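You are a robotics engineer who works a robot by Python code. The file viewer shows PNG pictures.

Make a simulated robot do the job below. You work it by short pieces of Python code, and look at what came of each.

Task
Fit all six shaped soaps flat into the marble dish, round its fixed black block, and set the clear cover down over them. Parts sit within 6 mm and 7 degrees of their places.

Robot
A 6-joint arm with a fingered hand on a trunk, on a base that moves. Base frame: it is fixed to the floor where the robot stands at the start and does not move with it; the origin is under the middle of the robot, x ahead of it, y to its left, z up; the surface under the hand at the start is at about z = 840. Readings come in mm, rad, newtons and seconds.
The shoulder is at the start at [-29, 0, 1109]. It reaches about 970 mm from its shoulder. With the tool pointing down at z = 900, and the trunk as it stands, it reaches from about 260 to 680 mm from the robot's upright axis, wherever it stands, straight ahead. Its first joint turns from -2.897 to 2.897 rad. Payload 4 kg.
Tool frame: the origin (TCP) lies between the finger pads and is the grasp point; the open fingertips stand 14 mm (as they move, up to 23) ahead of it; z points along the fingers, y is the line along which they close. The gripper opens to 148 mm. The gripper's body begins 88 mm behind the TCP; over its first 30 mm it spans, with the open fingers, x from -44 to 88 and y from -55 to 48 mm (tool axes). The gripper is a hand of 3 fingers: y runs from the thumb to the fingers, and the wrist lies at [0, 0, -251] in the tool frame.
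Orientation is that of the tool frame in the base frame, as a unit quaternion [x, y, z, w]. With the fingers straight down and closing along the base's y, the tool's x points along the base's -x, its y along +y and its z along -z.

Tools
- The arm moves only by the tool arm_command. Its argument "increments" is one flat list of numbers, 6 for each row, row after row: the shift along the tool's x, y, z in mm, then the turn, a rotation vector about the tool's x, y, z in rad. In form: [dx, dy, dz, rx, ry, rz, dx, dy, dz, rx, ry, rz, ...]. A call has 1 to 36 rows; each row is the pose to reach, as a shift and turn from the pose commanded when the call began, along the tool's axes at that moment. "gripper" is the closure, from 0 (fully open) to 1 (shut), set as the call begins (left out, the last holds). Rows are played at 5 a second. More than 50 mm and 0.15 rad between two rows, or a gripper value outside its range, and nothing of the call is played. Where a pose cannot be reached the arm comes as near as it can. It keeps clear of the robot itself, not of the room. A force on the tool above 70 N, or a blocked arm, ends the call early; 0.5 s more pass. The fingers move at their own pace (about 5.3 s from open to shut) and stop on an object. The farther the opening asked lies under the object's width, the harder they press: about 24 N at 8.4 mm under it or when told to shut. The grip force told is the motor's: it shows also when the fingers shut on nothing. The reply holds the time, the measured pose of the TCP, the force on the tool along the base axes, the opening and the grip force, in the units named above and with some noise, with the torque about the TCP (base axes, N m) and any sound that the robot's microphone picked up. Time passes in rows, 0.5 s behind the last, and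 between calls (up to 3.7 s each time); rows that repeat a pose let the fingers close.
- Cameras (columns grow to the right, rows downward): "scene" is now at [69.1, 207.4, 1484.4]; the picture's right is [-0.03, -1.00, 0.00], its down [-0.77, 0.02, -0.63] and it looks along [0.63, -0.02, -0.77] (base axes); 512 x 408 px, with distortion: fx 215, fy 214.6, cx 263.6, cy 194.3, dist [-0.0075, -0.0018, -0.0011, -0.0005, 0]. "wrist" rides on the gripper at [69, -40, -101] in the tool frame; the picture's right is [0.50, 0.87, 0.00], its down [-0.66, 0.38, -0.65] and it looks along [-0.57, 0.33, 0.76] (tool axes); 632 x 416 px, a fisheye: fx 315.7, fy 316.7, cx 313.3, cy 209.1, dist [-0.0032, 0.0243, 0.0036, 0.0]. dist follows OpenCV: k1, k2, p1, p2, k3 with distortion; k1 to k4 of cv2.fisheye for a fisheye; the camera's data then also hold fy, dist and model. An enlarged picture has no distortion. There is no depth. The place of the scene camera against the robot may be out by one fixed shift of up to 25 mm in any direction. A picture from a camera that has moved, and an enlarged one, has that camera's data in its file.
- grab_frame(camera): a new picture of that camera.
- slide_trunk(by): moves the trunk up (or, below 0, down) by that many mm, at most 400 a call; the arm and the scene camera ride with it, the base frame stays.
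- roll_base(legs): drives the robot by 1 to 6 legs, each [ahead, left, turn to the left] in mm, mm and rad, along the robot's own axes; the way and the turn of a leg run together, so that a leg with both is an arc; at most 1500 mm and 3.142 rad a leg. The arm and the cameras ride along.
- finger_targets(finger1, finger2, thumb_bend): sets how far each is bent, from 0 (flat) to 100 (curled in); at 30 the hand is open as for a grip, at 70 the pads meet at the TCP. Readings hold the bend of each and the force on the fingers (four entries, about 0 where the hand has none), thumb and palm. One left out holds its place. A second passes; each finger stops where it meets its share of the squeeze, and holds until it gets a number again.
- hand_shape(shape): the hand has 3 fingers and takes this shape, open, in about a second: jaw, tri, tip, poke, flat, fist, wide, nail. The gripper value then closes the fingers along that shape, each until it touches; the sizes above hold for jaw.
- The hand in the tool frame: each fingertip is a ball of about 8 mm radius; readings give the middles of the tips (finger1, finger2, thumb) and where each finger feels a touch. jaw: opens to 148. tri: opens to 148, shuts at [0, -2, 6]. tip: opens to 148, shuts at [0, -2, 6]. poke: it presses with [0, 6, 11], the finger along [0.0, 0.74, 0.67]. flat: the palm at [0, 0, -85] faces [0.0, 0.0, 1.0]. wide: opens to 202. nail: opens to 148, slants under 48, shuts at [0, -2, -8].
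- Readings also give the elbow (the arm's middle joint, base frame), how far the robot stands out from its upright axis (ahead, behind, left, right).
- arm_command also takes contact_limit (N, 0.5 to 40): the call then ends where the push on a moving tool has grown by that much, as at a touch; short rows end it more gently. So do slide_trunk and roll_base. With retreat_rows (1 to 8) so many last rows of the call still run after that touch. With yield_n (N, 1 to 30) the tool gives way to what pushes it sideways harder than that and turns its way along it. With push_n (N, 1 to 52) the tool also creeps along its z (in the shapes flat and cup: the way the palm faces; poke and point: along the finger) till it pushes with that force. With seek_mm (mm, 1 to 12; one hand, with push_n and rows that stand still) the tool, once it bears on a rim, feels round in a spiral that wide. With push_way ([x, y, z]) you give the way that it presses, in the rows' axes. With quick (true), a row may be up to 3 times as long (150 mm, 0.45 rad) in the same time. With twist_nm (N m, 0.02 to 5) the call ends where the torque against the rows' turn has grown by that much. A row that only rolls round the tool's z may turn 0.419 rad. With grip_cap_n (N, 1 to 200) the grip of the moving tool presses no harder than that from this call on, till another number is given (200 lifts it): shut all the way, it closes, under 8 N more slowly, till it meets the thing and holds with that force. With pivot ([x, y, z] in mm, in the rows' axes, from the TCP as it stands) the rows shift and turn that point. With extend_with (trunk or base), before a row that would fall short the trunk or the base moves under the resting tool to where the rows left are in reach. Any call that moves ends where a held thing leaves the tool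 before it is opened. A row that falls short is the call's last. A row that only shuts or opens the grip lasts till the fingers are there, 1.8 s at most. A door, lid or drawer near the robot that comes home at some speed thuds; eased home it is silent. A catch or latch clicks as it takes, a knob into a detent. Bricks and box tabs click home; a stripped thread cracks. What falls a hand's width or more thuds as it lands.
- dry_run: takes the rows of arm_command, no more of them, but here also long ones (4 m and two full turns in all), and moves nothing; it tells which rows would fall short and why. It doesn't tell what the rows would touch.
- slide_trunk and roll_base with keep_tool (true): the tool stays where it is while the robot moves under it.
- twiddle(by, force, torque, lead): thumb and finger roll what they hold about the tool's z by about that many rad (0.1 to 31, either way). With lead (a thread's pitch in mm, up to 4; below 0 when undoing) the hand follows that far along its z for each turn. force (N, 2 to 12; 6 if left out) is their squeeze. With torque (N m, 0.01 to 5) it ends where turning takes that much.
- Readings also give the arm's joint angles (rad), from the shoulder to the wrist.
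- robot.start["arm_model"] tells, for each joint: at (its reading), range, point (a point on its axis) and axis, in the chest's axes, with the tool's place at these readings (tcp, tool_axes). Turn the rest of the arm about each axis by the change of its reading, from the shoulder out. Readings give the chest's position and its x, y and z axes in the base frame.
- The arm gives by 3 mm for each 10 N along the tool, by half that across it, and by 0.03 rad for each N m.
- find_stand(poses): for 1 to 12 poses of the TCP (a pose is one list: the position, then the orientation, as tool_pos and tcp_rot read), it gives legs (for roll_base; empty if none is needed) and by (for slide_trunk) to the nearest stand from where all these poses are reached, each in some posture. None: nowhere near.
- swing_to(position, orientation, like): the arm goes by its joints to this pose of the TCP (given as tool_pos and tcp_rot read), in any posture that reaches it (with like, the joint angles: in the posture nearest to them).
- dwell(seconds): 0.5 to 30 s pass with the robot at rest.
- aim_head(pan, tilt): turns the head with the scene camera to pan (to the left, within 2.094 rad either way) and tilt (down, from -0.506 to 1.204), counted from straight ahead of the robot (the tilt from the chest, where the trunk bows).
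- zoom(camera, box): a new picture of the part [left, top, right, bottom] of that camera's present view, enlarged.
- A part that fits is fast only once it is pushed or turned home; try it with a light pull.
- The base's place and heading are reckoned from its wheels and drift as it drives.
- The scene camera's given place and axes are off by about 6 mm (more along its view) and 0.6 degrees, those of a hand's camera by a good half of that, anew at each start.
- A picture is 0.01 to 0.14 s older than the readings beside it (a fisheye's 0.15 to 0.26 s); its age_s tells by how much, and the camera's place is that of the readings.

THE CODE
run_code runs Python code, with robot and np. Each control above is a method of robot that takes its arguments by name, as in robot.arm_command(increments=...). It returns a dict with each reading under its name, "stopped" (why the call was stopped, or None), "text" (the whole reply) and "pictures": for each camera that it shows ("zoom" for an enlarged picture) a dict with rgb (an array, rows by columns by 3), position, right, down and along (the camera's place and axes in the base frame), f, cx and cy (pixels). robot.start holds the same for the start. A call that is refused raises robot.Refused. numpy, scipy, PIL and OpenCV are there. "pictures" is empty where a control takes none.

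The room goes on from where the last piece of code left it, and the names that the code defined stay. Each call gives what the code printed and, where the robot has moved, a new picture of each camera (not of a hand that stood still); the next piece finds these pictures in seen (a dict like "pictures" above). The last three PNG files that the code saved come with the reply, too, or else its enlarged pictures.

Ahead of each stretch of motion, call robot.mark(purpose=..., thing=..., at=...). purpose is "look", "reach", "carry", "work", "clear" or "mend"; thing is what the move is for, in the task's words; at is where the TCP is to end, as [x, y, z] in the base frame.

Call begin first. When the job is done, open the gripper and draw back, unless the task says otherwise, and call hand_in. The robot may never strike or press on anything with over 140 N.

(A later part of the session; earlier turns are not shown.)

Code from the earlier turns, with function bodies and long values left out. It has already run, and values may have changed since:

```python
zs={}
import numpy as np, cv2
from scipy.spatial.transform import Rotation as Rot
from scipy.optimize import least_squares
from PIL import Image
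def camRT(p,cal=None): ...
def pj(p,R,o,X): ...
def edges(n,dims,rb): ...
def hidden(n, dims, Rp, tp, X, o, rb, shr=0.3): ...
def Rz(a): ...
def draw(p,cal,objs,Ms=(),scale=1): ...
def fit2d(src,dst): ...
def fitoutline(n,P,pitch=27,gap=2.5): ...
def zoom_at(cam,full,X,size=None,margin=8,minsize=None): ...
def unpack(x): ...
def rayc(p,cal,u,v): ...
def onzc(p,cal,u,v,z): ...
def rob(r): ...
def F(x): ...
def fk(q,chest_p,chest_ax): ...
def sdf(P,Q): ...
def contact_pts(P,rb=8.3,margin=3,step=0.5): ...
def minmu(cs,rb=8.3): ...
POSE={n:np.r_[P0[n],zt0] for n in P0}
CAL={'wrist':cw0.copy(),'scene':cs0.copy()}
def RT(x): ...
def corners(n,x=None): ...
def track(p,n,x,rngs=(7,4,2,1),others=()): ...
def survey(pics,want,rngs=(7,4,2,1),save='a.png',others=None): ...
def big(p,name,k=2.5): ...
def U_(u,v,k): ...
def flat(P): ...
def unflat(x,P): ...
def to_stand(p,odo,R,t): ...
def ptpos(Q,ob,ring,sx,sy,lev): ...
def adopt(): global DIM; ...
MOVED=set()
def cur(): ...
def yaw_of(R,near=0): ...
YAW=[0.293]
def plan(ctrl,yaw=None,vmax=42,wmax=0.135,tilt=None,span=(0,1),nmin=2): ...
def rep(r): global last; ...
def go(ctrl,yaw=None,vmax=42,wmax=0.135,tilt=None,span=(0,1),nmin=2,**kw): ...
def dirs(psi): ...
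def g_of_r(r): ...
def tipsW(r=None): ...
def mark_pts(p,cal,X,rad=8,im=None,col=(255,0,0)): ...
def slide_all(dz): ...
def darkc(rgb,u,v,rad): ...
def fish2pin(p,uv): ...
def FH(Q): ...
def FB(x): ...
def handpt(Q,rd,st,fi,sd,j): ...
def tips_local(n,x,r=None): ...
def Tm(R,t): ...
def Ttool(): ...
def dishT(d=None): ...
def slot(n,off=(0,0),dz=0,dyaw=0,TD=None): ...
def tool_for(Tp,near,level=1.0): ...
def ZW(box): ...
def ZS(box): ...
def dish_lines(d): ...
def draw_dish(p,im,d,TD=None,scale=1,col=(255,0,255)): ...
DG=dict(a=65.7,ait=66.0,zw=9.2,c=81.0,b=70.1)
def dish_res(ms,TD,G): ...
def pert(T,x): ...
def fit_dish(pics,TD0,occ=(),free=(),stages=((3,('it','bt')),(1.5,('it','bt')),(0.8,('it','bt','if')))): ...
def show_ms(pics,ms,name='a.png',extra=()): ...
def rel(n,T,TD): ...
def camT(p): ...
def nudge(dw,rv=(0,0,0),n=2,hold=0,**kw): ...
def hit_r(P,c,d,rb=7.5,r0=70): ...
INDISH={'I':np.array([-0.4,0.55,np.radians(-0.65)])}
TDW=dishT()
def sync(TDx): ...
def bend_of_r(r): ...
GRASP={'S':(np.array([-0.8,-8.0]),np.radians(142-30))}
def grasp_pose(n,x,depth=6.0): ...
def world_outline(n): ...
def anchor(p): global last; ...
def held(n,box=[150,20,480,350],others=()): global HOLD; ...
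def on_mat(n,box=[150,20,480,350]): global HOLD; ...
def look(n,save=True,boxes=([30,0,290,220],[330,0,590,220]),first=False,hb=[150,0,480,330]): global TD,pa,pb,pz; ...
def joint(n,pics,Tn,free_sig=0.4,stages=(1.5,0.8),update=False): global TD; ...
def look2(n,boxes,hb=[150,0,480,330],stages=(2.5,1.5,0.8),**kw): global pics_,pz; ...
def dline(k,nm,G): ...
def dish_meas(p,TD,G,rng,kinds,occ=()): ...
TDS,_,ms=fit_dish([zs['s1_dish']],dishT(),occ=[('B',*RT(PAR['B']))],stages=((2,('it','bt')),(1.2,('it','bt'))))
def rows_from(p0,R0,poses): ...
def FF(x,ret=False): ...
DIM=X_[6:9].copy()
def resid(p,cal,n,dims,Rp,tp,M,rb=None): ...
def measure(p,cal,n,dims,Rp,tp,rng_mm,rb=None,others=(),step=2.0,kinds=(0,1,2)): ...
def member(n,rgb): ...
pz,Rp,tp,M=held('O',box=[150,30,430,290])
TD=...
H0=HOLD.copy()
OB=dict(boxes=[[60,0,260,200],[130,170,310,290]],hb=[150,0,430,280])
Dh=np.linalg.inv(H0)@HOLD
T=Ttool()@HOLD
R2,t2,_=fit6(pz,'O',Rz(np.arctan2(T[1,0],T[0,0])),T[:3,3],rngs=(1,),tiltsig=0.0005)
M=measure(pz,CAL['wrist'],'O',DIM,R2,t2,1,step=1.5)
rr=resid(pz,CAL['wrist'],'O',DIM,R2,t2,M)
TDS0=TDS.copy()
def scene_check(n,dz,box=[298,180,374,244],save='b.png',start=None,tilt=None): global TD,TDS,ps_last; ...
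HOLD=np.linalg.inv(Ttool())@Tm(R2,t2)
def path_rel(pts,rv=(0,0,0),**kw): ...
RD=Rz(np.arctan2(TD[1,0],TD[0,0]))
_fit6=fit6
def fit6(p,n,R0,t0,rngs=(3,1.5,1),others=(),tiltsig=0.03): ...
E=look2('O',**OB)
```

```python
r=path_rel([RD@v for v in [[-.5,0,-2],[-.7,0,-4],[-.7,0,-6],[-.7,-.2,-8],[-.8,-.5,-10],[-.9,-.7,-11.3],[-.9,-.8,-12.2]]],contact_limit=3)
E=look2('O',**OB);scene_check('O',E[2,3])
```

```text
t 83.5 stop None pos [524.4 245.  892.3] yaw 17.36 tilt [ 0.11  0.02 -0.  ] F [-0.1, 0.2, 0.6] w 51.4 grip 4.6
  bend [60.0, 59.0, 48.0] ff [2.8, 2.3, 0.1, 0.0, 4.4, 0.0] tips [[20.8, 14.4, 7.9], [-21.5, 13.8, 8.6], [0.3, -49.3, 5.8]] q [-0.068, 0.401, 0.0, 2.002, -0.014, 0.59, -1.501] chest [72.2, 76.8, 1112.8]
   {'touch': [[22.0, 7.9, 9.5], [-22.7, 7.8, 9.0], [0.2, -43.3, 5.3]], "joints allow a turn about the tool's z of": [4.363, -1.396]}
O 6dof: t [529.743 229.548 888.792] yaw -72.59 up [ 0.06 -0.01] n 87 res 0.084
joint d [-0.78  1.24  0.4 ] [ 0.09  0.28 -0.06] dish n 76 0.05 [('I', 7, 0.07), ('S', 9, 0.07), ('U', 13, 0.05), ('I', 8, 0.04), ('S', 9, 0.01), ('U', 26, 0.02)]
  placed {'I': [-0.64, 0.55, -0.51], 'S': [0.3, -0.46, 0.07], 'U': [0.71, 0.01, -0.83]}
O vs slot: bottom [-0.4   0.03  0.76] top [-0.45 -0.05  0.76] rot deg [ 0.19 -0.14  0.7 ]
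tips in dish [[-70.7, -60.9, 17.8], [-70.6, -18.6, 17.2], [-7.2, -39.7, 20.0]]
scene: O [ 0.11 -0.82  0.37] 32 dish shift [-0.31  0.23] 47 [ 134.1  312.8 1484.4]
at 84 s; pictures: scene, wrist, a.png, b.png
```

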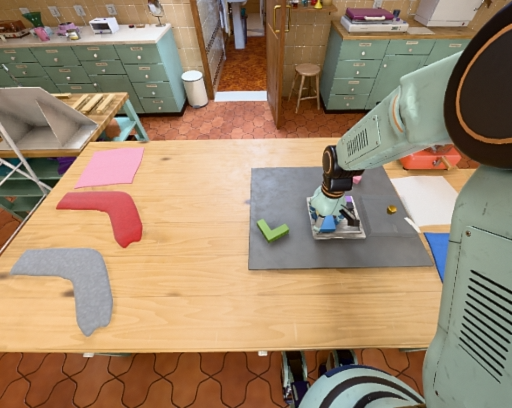

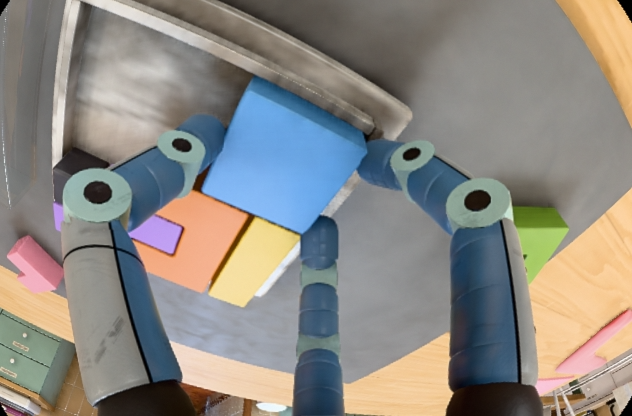

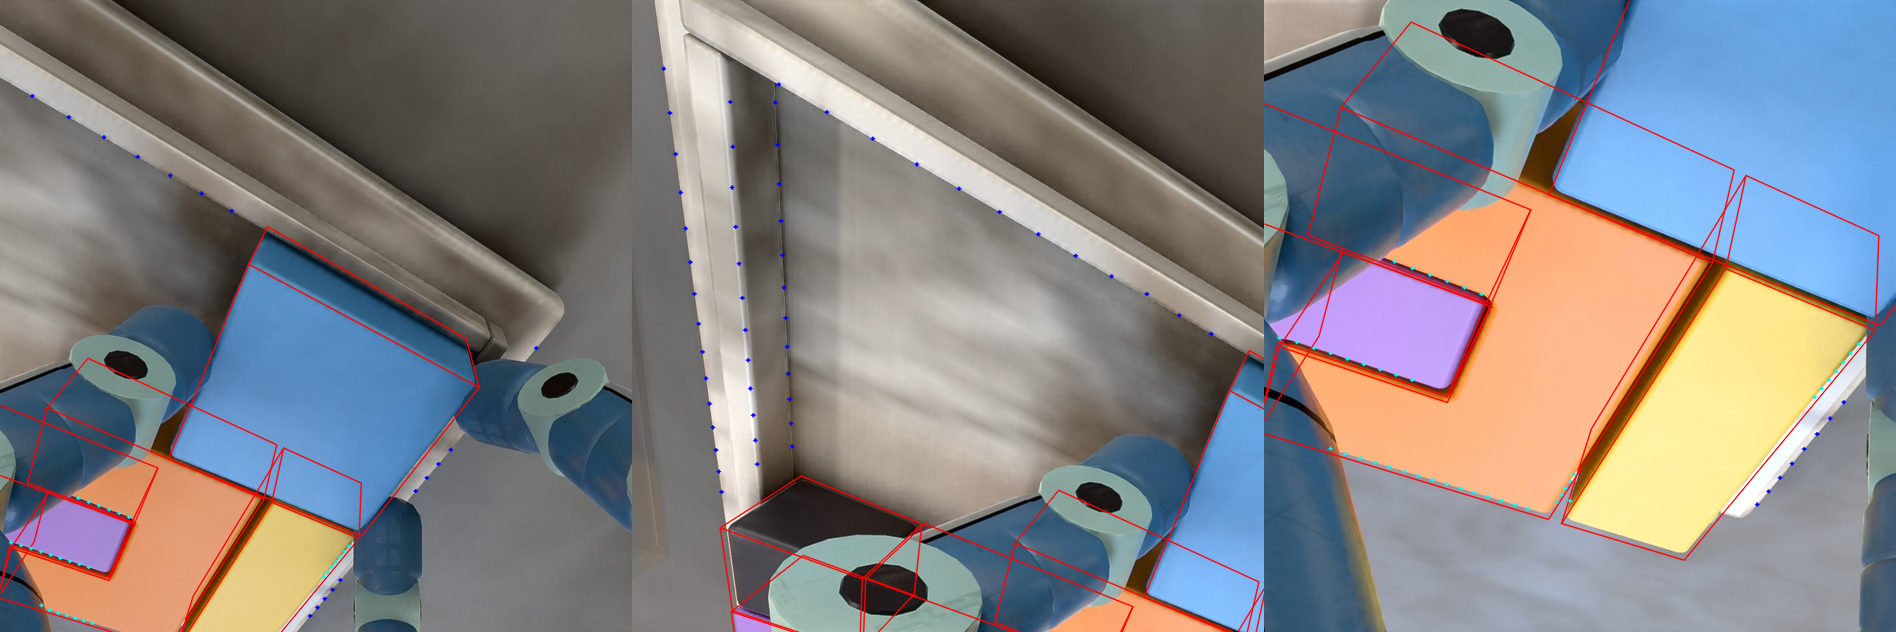

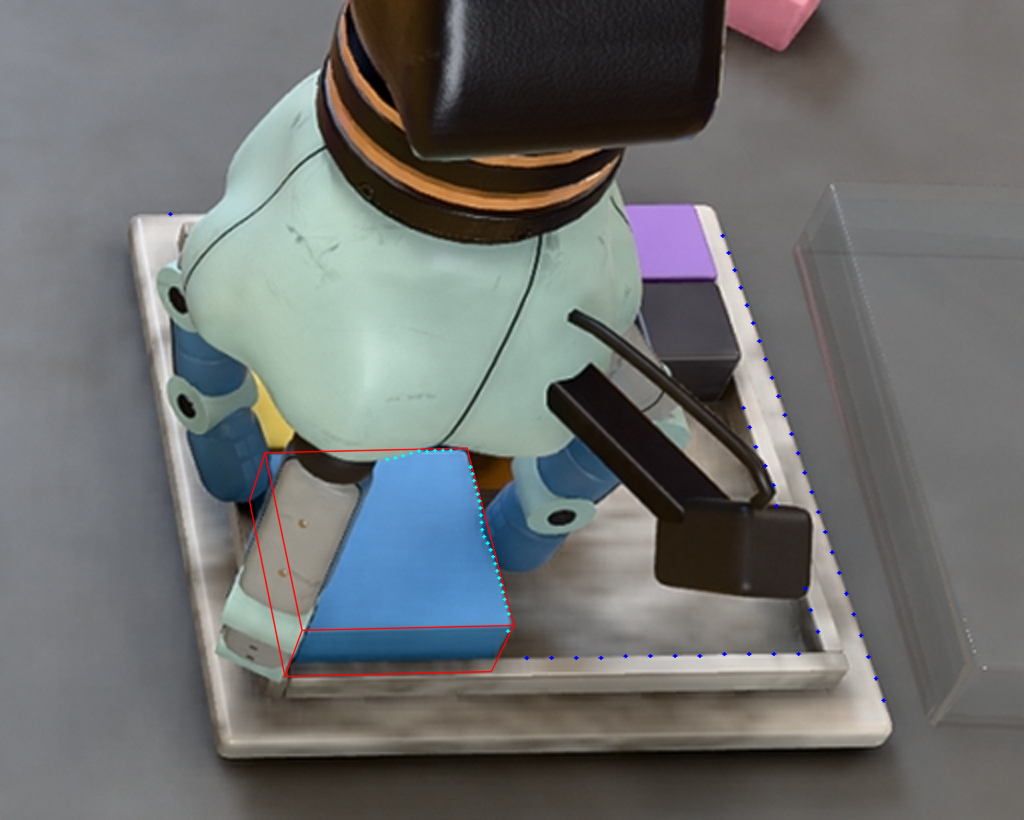

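```python
pc,_=cur()
robot.mark(purpose='clear',thing='blue square soap',at=(pc+[0,0,40]).tolist())
r=robot.finger_targets(finger1=55.5,finger2=55.5);rep(r)
r=robot.finger_targets(thumb_bend=bend_of_r(56));rep(r)
E=look2('O',free_sig=1.0,**OB)
```

```text
t 84.8 stop None pos [524.4 244.8 892.6] yaw 17.36 tilt [ 0.11  0.02 -0.  ] F [-0.3, -1.1, 0.8] w 58.0 grip 1.2
  bend [56.0, 55.0, 48.0] ff [1.2, 0.0, 0.0, 0.0, 0.2, 0.0] tips [[27.4, 17.9, 8.5], [-29.0, 17.5, 8.7], [-0.3, -49.9, 5.6]] q [-0.068, 0.401, 0.0, 2.002, -0.014, 0.59, -1.501] chest [72.1, 76.8, 1112.8]
   {'mean force': [0.28, -0.4, 0.59], 'touch': [[30.7, 13.7, 18.1], None, None]}
t 85.8 stop None pos [524.4 245.  892. ] yaw 17.36 tilt [ 0.11  0.02 -0.  ] F [0.2, 0.2, 0.9] w 65.1 grip 0.1
  bend [55.0, 55.0, 45.0] ff [0.0, 0.0, 0.0, 0.1, 0.0, 0.1] tips [[30.7, 17.9, 6.6], [-31.2, 17.9, 6.7], [-0.1, -55.7, 6.5]] q [-0.068, 0.403, 0.0, 2.002, -0.016, 0.588, -1.499] chest [72.2, 76.9, 1112.8]
   {'mean force': [-0.08, 0.02, 0.09]}
O 6dof: t [528.764 230.136 887.976] yaw -73.46 up [0.07 0.06] n 69 res 0.017
joint d [0.06 0.   0.45] [ 0.05  0.24 -0.02] dish n 79 0.04 [('I', 8, 0.05), ('S', 14, 0.04), ('U', 18, 0.05), ('I', 14, 0.04), ('S', 14, 0.04), ('U', 26, 0.01)]
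  placed {'I': [-0.52, -0.09, -0.63], 'S': [1.06, -0.65, -0.02], 'U': [-1.18, -0.12, -0.51]}
O vs slot: bottom [-1.22 -0.82 -0.46] top [-1.28 -0.87 -0.46] rot deg [ 0.13 -0.16 -0.15]
tips in dish [[-74.0, -70.9, 18.3], [-74.7, -9.0, 18.4], [-0.8, -39.3, 18.6]]
at 86 s; pictures: scene, wrist, a.png
```

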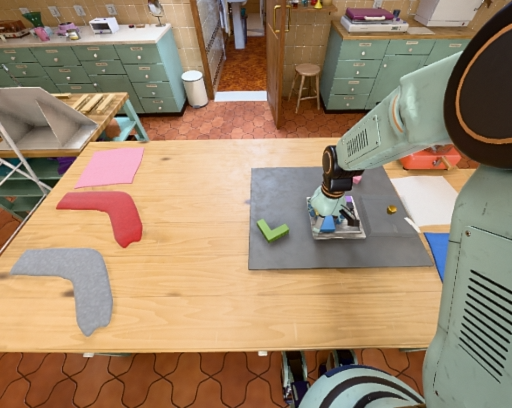

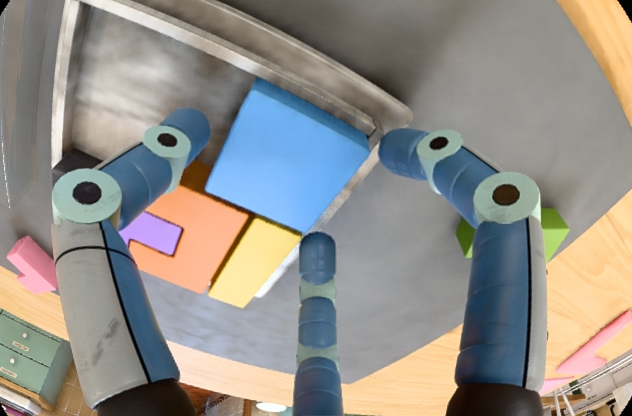

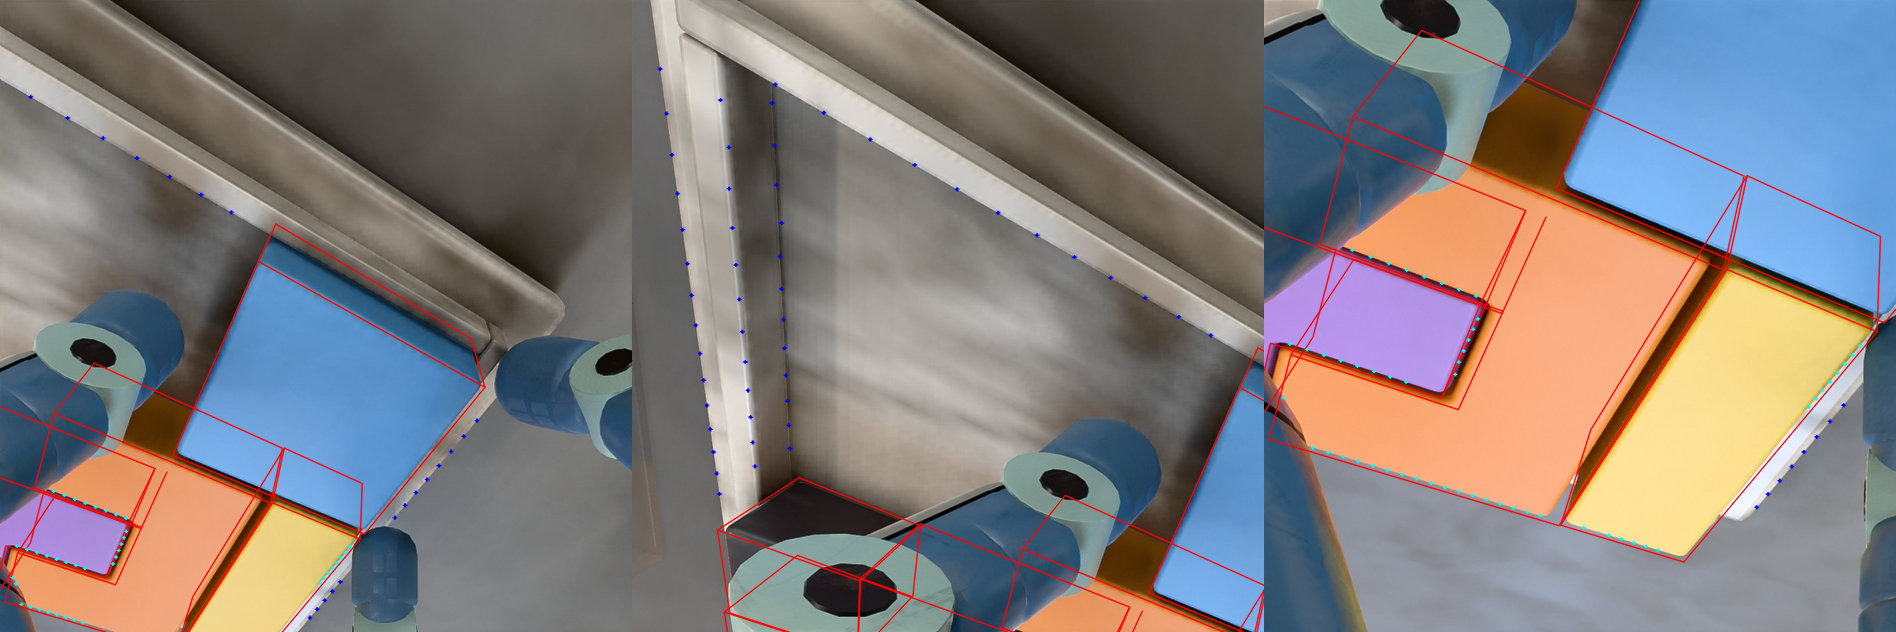

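```python
INDISH['O']=np.array([-1.2,-0.8,np.radians(-0.1)]);MOVED.add('O')
GRASP['V']=(np.array([9.9,-9.9]),np.radians(105));GRASP['L']=GRASP['V']
POSE['V'][3]=876
pg,yg=grasp_pose('V',POSE['V']+[-1.2,0.3,0,0],depth=5);print(pg,np.degrees(yg))
pc,_=cur()
robot.mark(purpose='reach',thing='green V soap',at=pg.tolist())
r=go([pc+[0,0,62],[*pg[:2],940],pg+[0,0,26]],yg,vmax=30,wmax=0.14,span=(0.14,0.95),gripper=g_of_r(35.5))
x=on_mat('V',box=[130,30,500,350])
ps=ZS([304,186,370,242]);big(ps,'b.png',2.5)
for m in 'IUSO': scene_check(m,0,save=None,start=INDISH[m])
```

```text
[447.661 389.216 877.1  ] -29.061913781576486
t 88.3 stop None pos [447.4 390.2 901.2] yaw -29.18 tilt [-0.11  0.03  0.  ] F [0.1, 0.1, 0.0] w 54.2 grip 0.0
  bend [55.0, 55.0, 55.0] ff [0.2, 0.0, 0.1, 0.0, 0.0, 0.0] tips [[30.7, 17.9, 6.6], [-30.5, 17.8, 5.8], [0.0, -35.6, 6.1]] q [-0.436, 0.412, 0.0, 1.967, -0.106, 0.634, -0.248] chest [72.3, 76.9, 1112.8]
   {"joints allow a turn about the tool's z of": [3.142, -2.793]}
  rows 11 aim [447.661 389.216 903.1  ] -29.06
V [461.425 387.57   -2.34  874.844] moved [-1.435 -1.575 -0.03  -1.156] 140 0.084
tips in piece frame [[-0.9, -46.6, 20.3], [-16.4, 12.6, 21.1], [43.0, -3.3, 21.0]] dist [21.232 13.066 17.632]
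scene: I [-0.59  1.02 -0.64] 43 dish shift [-0.23  0.2 ] 51 [ 134.3  312.8 1484.4]
scene: U [ 1.13  0.67 -0.93] 61 dish shift [-0.24  0.19] 51 [ 134.3  312.8 1484.4]
scene: S [ 1.   -0.03 -0.03] 55 dish shift [-0.24  0.19] 51 [ 134.3  312.8 1484.4]
scene: O [-1.2  -0.98 -0.19] 48 dish shift [-0.24  0.19] 51 [ 134.3  312.8 1484.4]
at 88 s; pictures: scene, wrist, a.png, b.png
```

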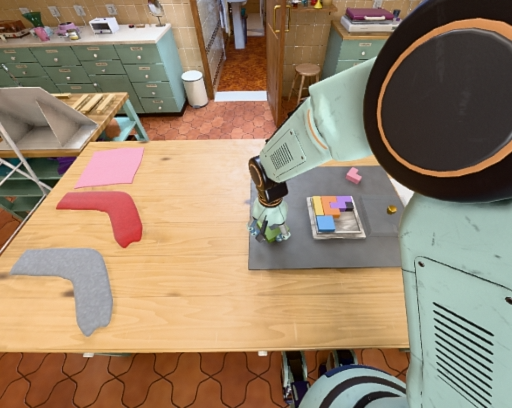

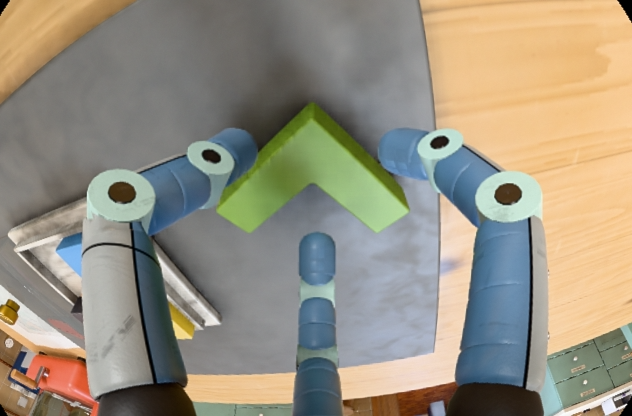

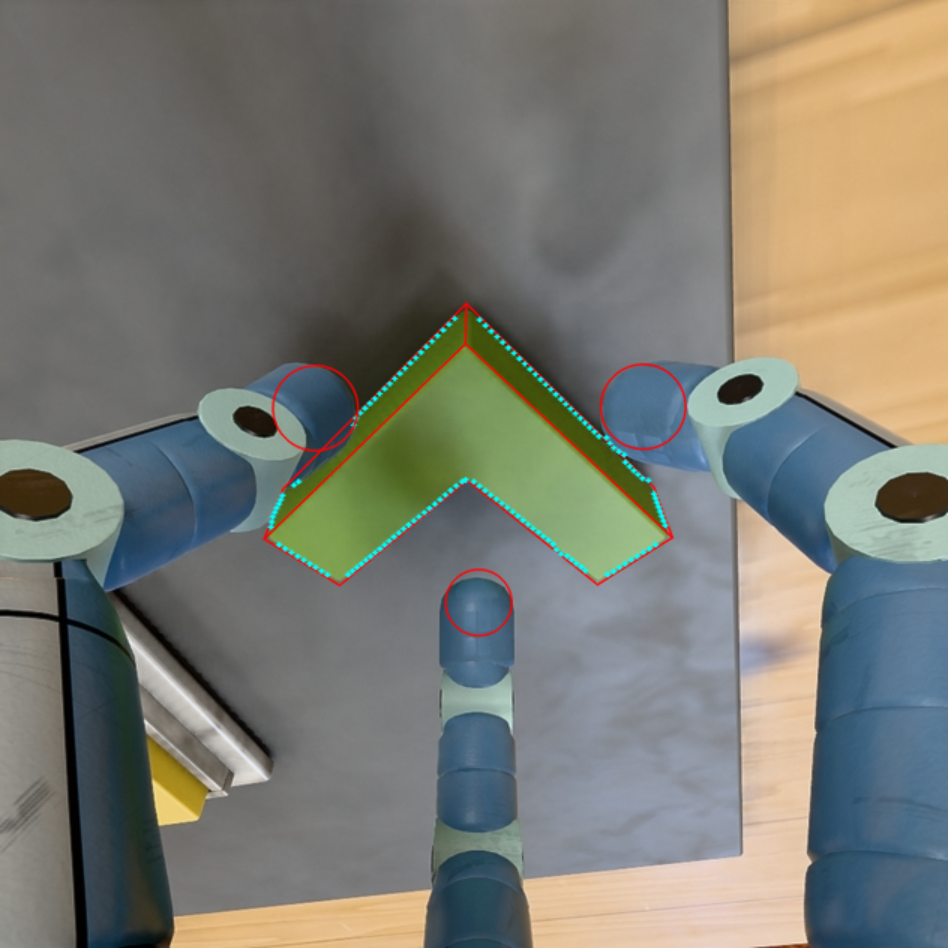

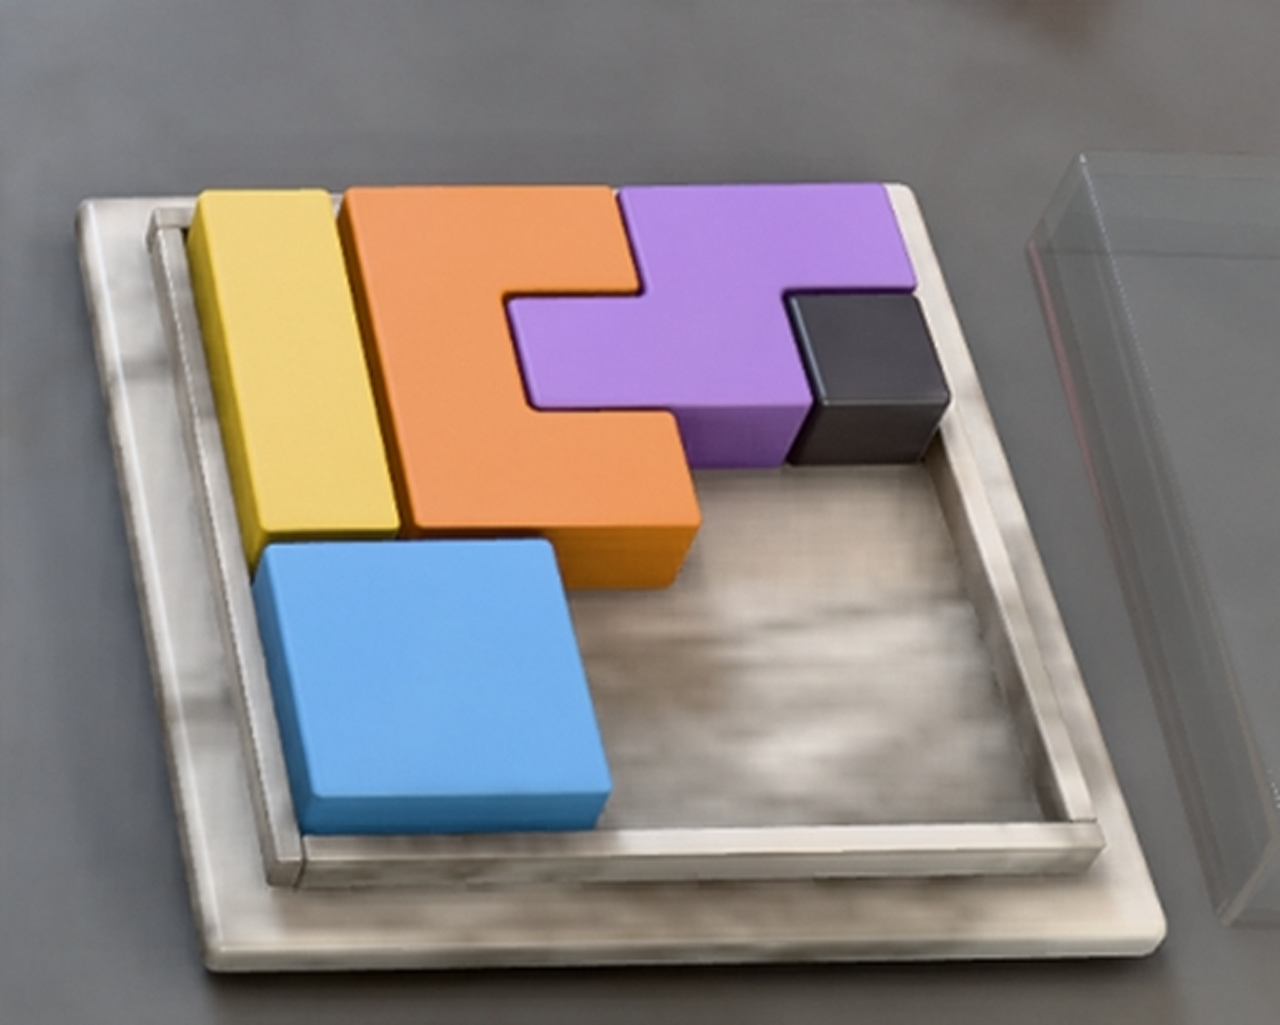

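```python
INDISH['U']=np.array([0.65,0.55,np.radians(-0.7)]);INDISH['S']=np.array([0.7,-0.2,np.radians(-0.1)]);INDISH['O']=np.array([-1.2,-0.9,np.radians(-0.15)])
pg,yg=grasp_pose('V',x,depth=5.8);print(pg,np.degrees(yg),cur()[0])
r=go([pg+[0,0,12],pg],yg,vmax=8,gripper=g_of_r(30.5),contact_limit=5)
x=on_mat('V',box=[130,30,500,350])
R_,t_=RT(x);dep=((tipsW()-t_)@R_)[:,2]
if r['stopped'] is None and -7.5<dep.mean()<-4.3:
    r=robot.arm_command(increments=[0]*6,gripper=g_of_r(19),grip_cap_n=7);rep(r)
    pz,Rp,tp,M=held('V',box=[160,50,470,320]);print((tipsW()-tp)@Rp)
    Image.fromarray(draw(pz,CAL['wrist'],[('V',DIM,Rp,tp)],[M],scale=1.5)).save('a.png')
```

```text
[447.426 387.348 875.144] -29.0919924512552 [446.567 390.009 901.823]
t 89.9 stop None pos [447.8 386.4 873.7] yaw -29.07 tilt [-0.11  0.03  0.  ] F [-0.2, -0.1, 0.7] w 43.0 grip 0.0
  bend [58.0, 58.0, 59.0] ff [0.0, 0.1, 0.0, 0.0, 0.0, 0.0] tips [[27.1, 15.2, 6.2], [-25.7, 15.3, 6.0], [0.0, -29.8, 4.9]] q [-0.426, 0.464, 0.0, 1.977, -0.113, 0.569, -0.25] chest [72.3, 76.8, 1112.8]
   {"joints allow a turn about the tool's z of": [3.142, -2.793]}
  rows 5 aim [447.426 387.348 875.144] -29.09
V [463.377 387.551  -2.342 875.696] moved [ 1.953 -0.018 -0.077  0.852] 145 0.039
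tips in piece frame [[2.5, -38.9, -5.6], [-11.3, 12.0, -5.4], [38.9, -1.1, -4.2]] dist [13.531 11.796 13.53 ]
t 91.0 stop None pos [447.7 386.5 873.8] yaw -29.18 tilt [0. 0. 0.] F [-0.2, -0.2, 0.9] w 29.9 grip 5.6
  bend [63.0, 62.0, 62.0] ff [4.5, 4.6, 0.0, 0.0, 4.6, 0.1] tips [[19.4, 11.5, 5.3], [-19.9, 11.0, 5.0], [0.2, -22.2, 6.3]] q [-0.426, 0.464, 0.0, 1.977, -0.113, 0.569, -0.25] chest [72.2, 76.9, 1112.8]
   {'mean force': [-0.01, 0.02, 0.0], 'touch': [[13.4, 9.6, 6.4], [-16.0, 9.4, 4.8], [-1.9, -16.0, 6.6]], "joints allow a turn about the tool's z of": [3.142, -2.793]}
V 6dof: t [465.047 386.415 878.575] yaw -134.18 up [ 0.12 -0.16] n 146 res 0.028
[[  4.399 -32.484  -7.63 ]
 [ -5.323   5.596  -7.198]
 [ 31.959  -5.189  -8.486]]
at 91 s; pictures: scene, wrist, a.png
```

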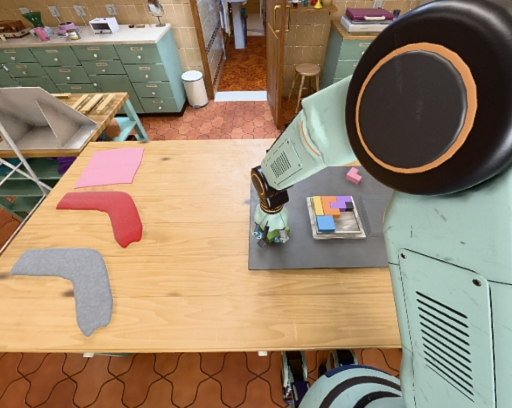

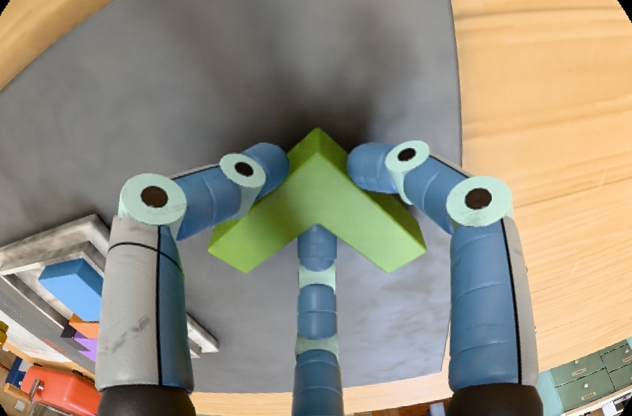

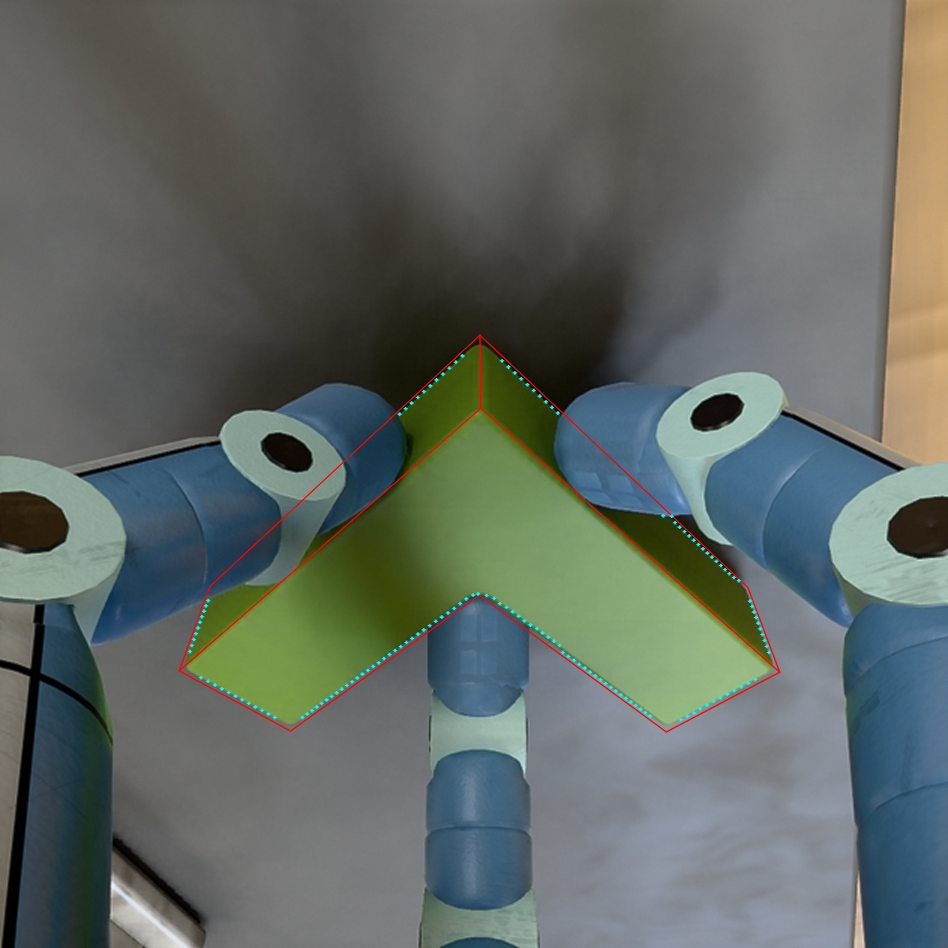

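```python
def go(ctrl,yaw=None,vmax=42,wmax=0.135,tilt=None,span=(0,1),nmin=2,hold=2,**kw):
    rows,y=plan(ctrl,yaw,vmax,wmax,tilt,span,nmin);rows=rows+rows[-6:]*hold
    r=robot.arm_command(increments=rows,**kw);YAW[0]=y;rep(r);print('  rows',len(rows)//6,'aim',np.array(ctrl[-1]),'%.2f'%np.degrees(y));return r
TDW[:3,3]=[577.9,203.0,866.0]
pt,yt,tl=tool_for(slot('V',off=(-0.3,-0.2),dz=27,TD=TDW),0.5,level=0);print(pt,np.degrees(yt))
pc,_=cur()
robot.mark(purpose='carry',thing='green V soap',at=(pt-[0,0,24]).tolist())
r=go([pc+[0,0,66],[*pt[:2],942],pt+[0,0,1]],yt,vmax=26,wmax=0.13,span=(0.12,0.92))
TD=TDW.copy()
```

```text
[544.361 141.782 913.188] 31.74967760736473
t 94.9 stop None pos [543.5 142.5 913.1] yaw 31.69 tilt [ 0.06 -0.22  0.  ] F [0.4, 0.6, -0.7] w 30.1 grip 7.1
  bend [63.0, 62.0, 62.0] ff [5.0, 5.4, 0.1, 0.1, 5.2, 0.0] tips [[19.0, 11.2, 4.8], [-19.9, 11.0, 5.0], [0.2, -22.2, 6.3]] q [0.171, 0.349, 0.0, 2.019, 0.042, 0.625, -2.035] chest [72.2, 76.8, 1112.8]
   {'mean force': [-0.01, 0.0, -0.88], 'touch': [[12.7, 8.9, 5.0], [-15.9, 9.0, 5.4], [-1.7, -16.7, 6.0]], "joints allow a turn about the tool's z of": [5.061, -0.873]}
  rows 18 aim [544.361 141.782 914.188] 31.75
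at 95 s; pictures: scene, wrist
```

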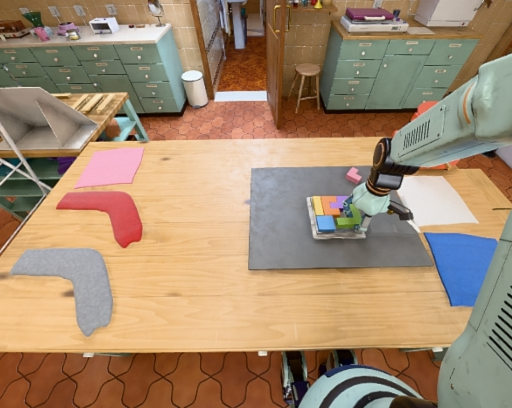

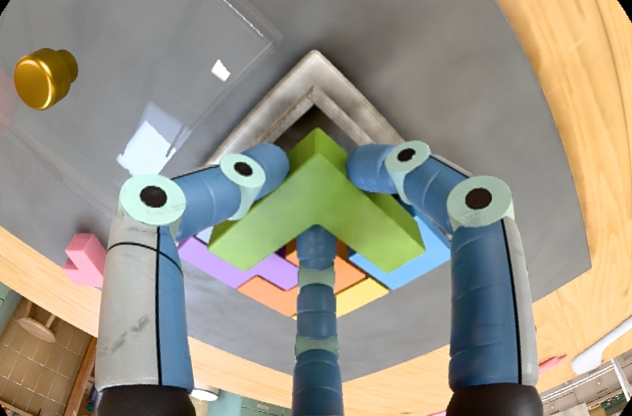

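```python
VB=dict(boxes=[[230,40,400,180],[170,210,460,330]],hb=[160,50,470,320])
E=look2('V',**VB);print(TD[:3,3]);scene_check('V',E[2,3])
zs['w_knob']=ZW([0,35,100,125]);zs['w_cov']=ZW([90,0,310,200]);TD_cov=TD.copy()
Image.fromarray(np.hstack([zs['w_knob']['rgb'],zs['w_cov']['rgb']])).save('c.png')
```

```text
V 6dof: t [550.701 156.108 914.617] yaw -73.58 up [0.74 0.52] n 146 res 0.027
joint d [ 0.14  1.03 -1.31] [-0.11  0.01 -0.28] dish n 20 0.13 [('I', 18, 0.02), ('S', 43, 0.02), ('U', 36, 0.02), ('O', 38, 0.01), ('I', 18, 0.01), ('S', 43, 0.02), ('U', 35, 0.03), ('O', 38, 0.01)]
  placed {'I': [-0.61, 0.55, -0.47], 'S': [0.9, -0.26, -0.26], 'U': [0.95, 0.41, -0.56], 'O': [-0.97, -1.05, 0.19]}
V vs slot: bottom [-0.4  -1.31 27.43] top [-0.47 -0.99 27.43] rot deg [-0.81 -0.19  0.  ]
tips in dish [[42.9, -72.2, 42.6], [32.7, -34.6, 42.6], [70.1, -45.2, 41.2]]
[578.037 204.033 864.689]
scene: V [-1.48 -1.68 -0.08] 94 dish shift [-0.24  0.34] 13 [ 134.2  312.8 1484.4]
at 95 s; pictures: a.png, b.png, c.png
```

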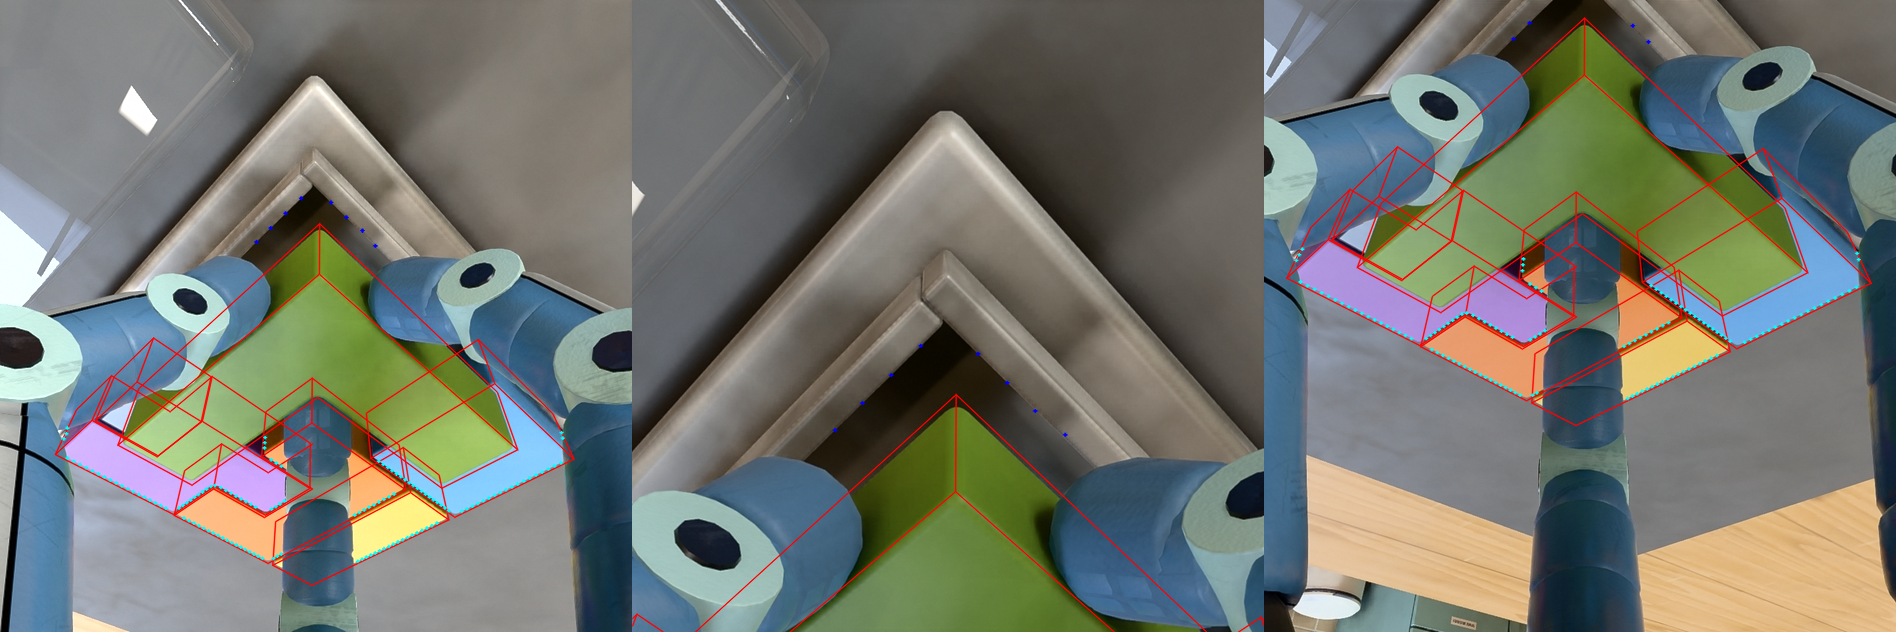

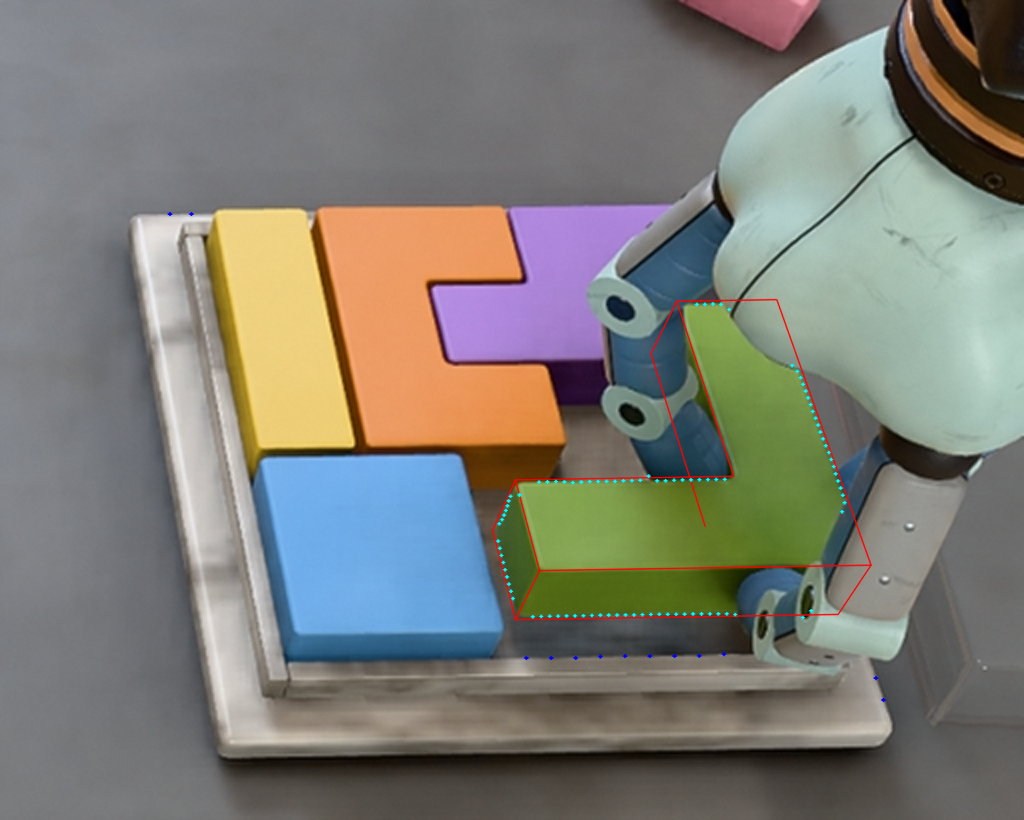

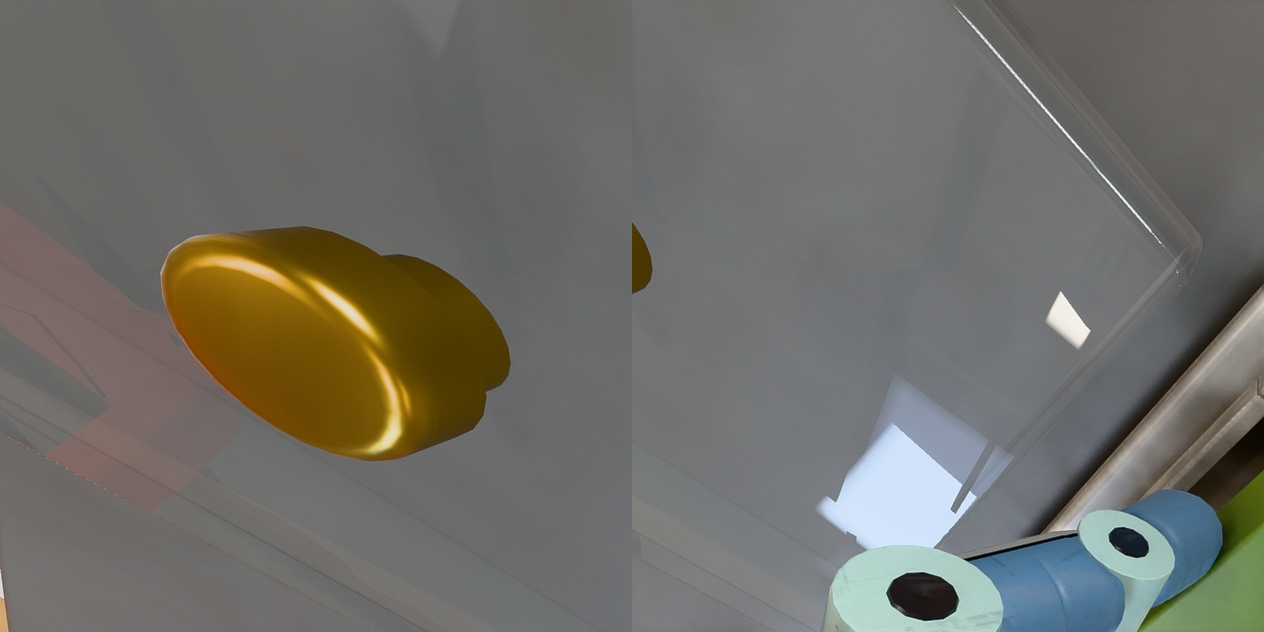

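```python
RD=Rz(np.arctan2(TD[1,0],TD[0,0]))
pts=[[.1,.2,-1.2],[.2,.4,-3.2],[.2,.5,-6],[.2,.8,-9],[.2,1.1,-12],[.2,1.2,-14.5],[.2,1.2,-17],[.2,1.2,-19],[.3,1.1,-20.7]]
r=path_rel([RD@v for v in pts+pts[-1:]*2],rv=RD@np.radians([0.8,0.2,0]),contact_limit=3)
E=look2('V',**VB);print(TD[:3,3]);scene_check('V',E[2,3])
```

```text
t 97.2 stop None pos [544.9 143.1 892.3] yaw 31.80 tilt [ 0.17 -1.02 -0.  ] F [-1.5, 0.1, -1.1] w 30.1 grip 7.1
  bend [63.0, 63.0, 62.0] ff [5.1, 5.8, 0.0, 0.1, 5.5, 0.0] tips [[19.0, 11.2, 4.8], [-19.5, 11.4, 5.2], [0.2, -22.2, 6.3]] q [0.171, 0.387, 0.0, 2.033, 0.049, 0.559, -2.042] chest [72.2, 76.8, 1112.8]
   {'mean force': [-0.82, -0.06, -0.41], 'touch': [[14.0, 8.9, 5.4], [-15.6, 8.5, 5.1], [-1.9, -17.1, 6.4]], "joints allow a turn about the tool's z of": [5.061, -0.873]}
V 6dof: t [551.132 156.192 894.999] yaw -73.28 up [-0.25  0.16] n 108 res 0.040
joint d [-0.69  0.1   0.6 ] [-0.08  0.03 -0.05] dish n 7 0.04 [('I', 19, 0.02), ('S', 36, 0.02), ('U', 39, 0.02), ('O', 33, 0.01), ('I', 19, 0.01), ('S', 35, 0.01), ('U', 39, 0.04), ('O', 33, 0.01)]
  placed {'I': [-0.69, 0.55, -0.46], 'S': [0.75, -0.02, -0.02], 'U': [0.89, 0.48, -0.49], 'O': [-1.02, -1.02, 0.21]}
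V vs slot: bottom [-0.11  0.21  7.22] top [-0.16  0.12  7.22] rot deg [ 0.24 -0.15  0.35]
tips in dish [[43.0, -70.4, 21.7], [32.6, -33.4, 22.0], [70.2, -43.4, 20.8]]
[577.349 204.132 865.293]
scene: V [-1.22 -0.71  0.05] 46 dish shift [0.07 0.43] 3 [ 134.1  312.8 1484.4]
at 97 s; pictures: scene, wrist, a.png, b.png
```

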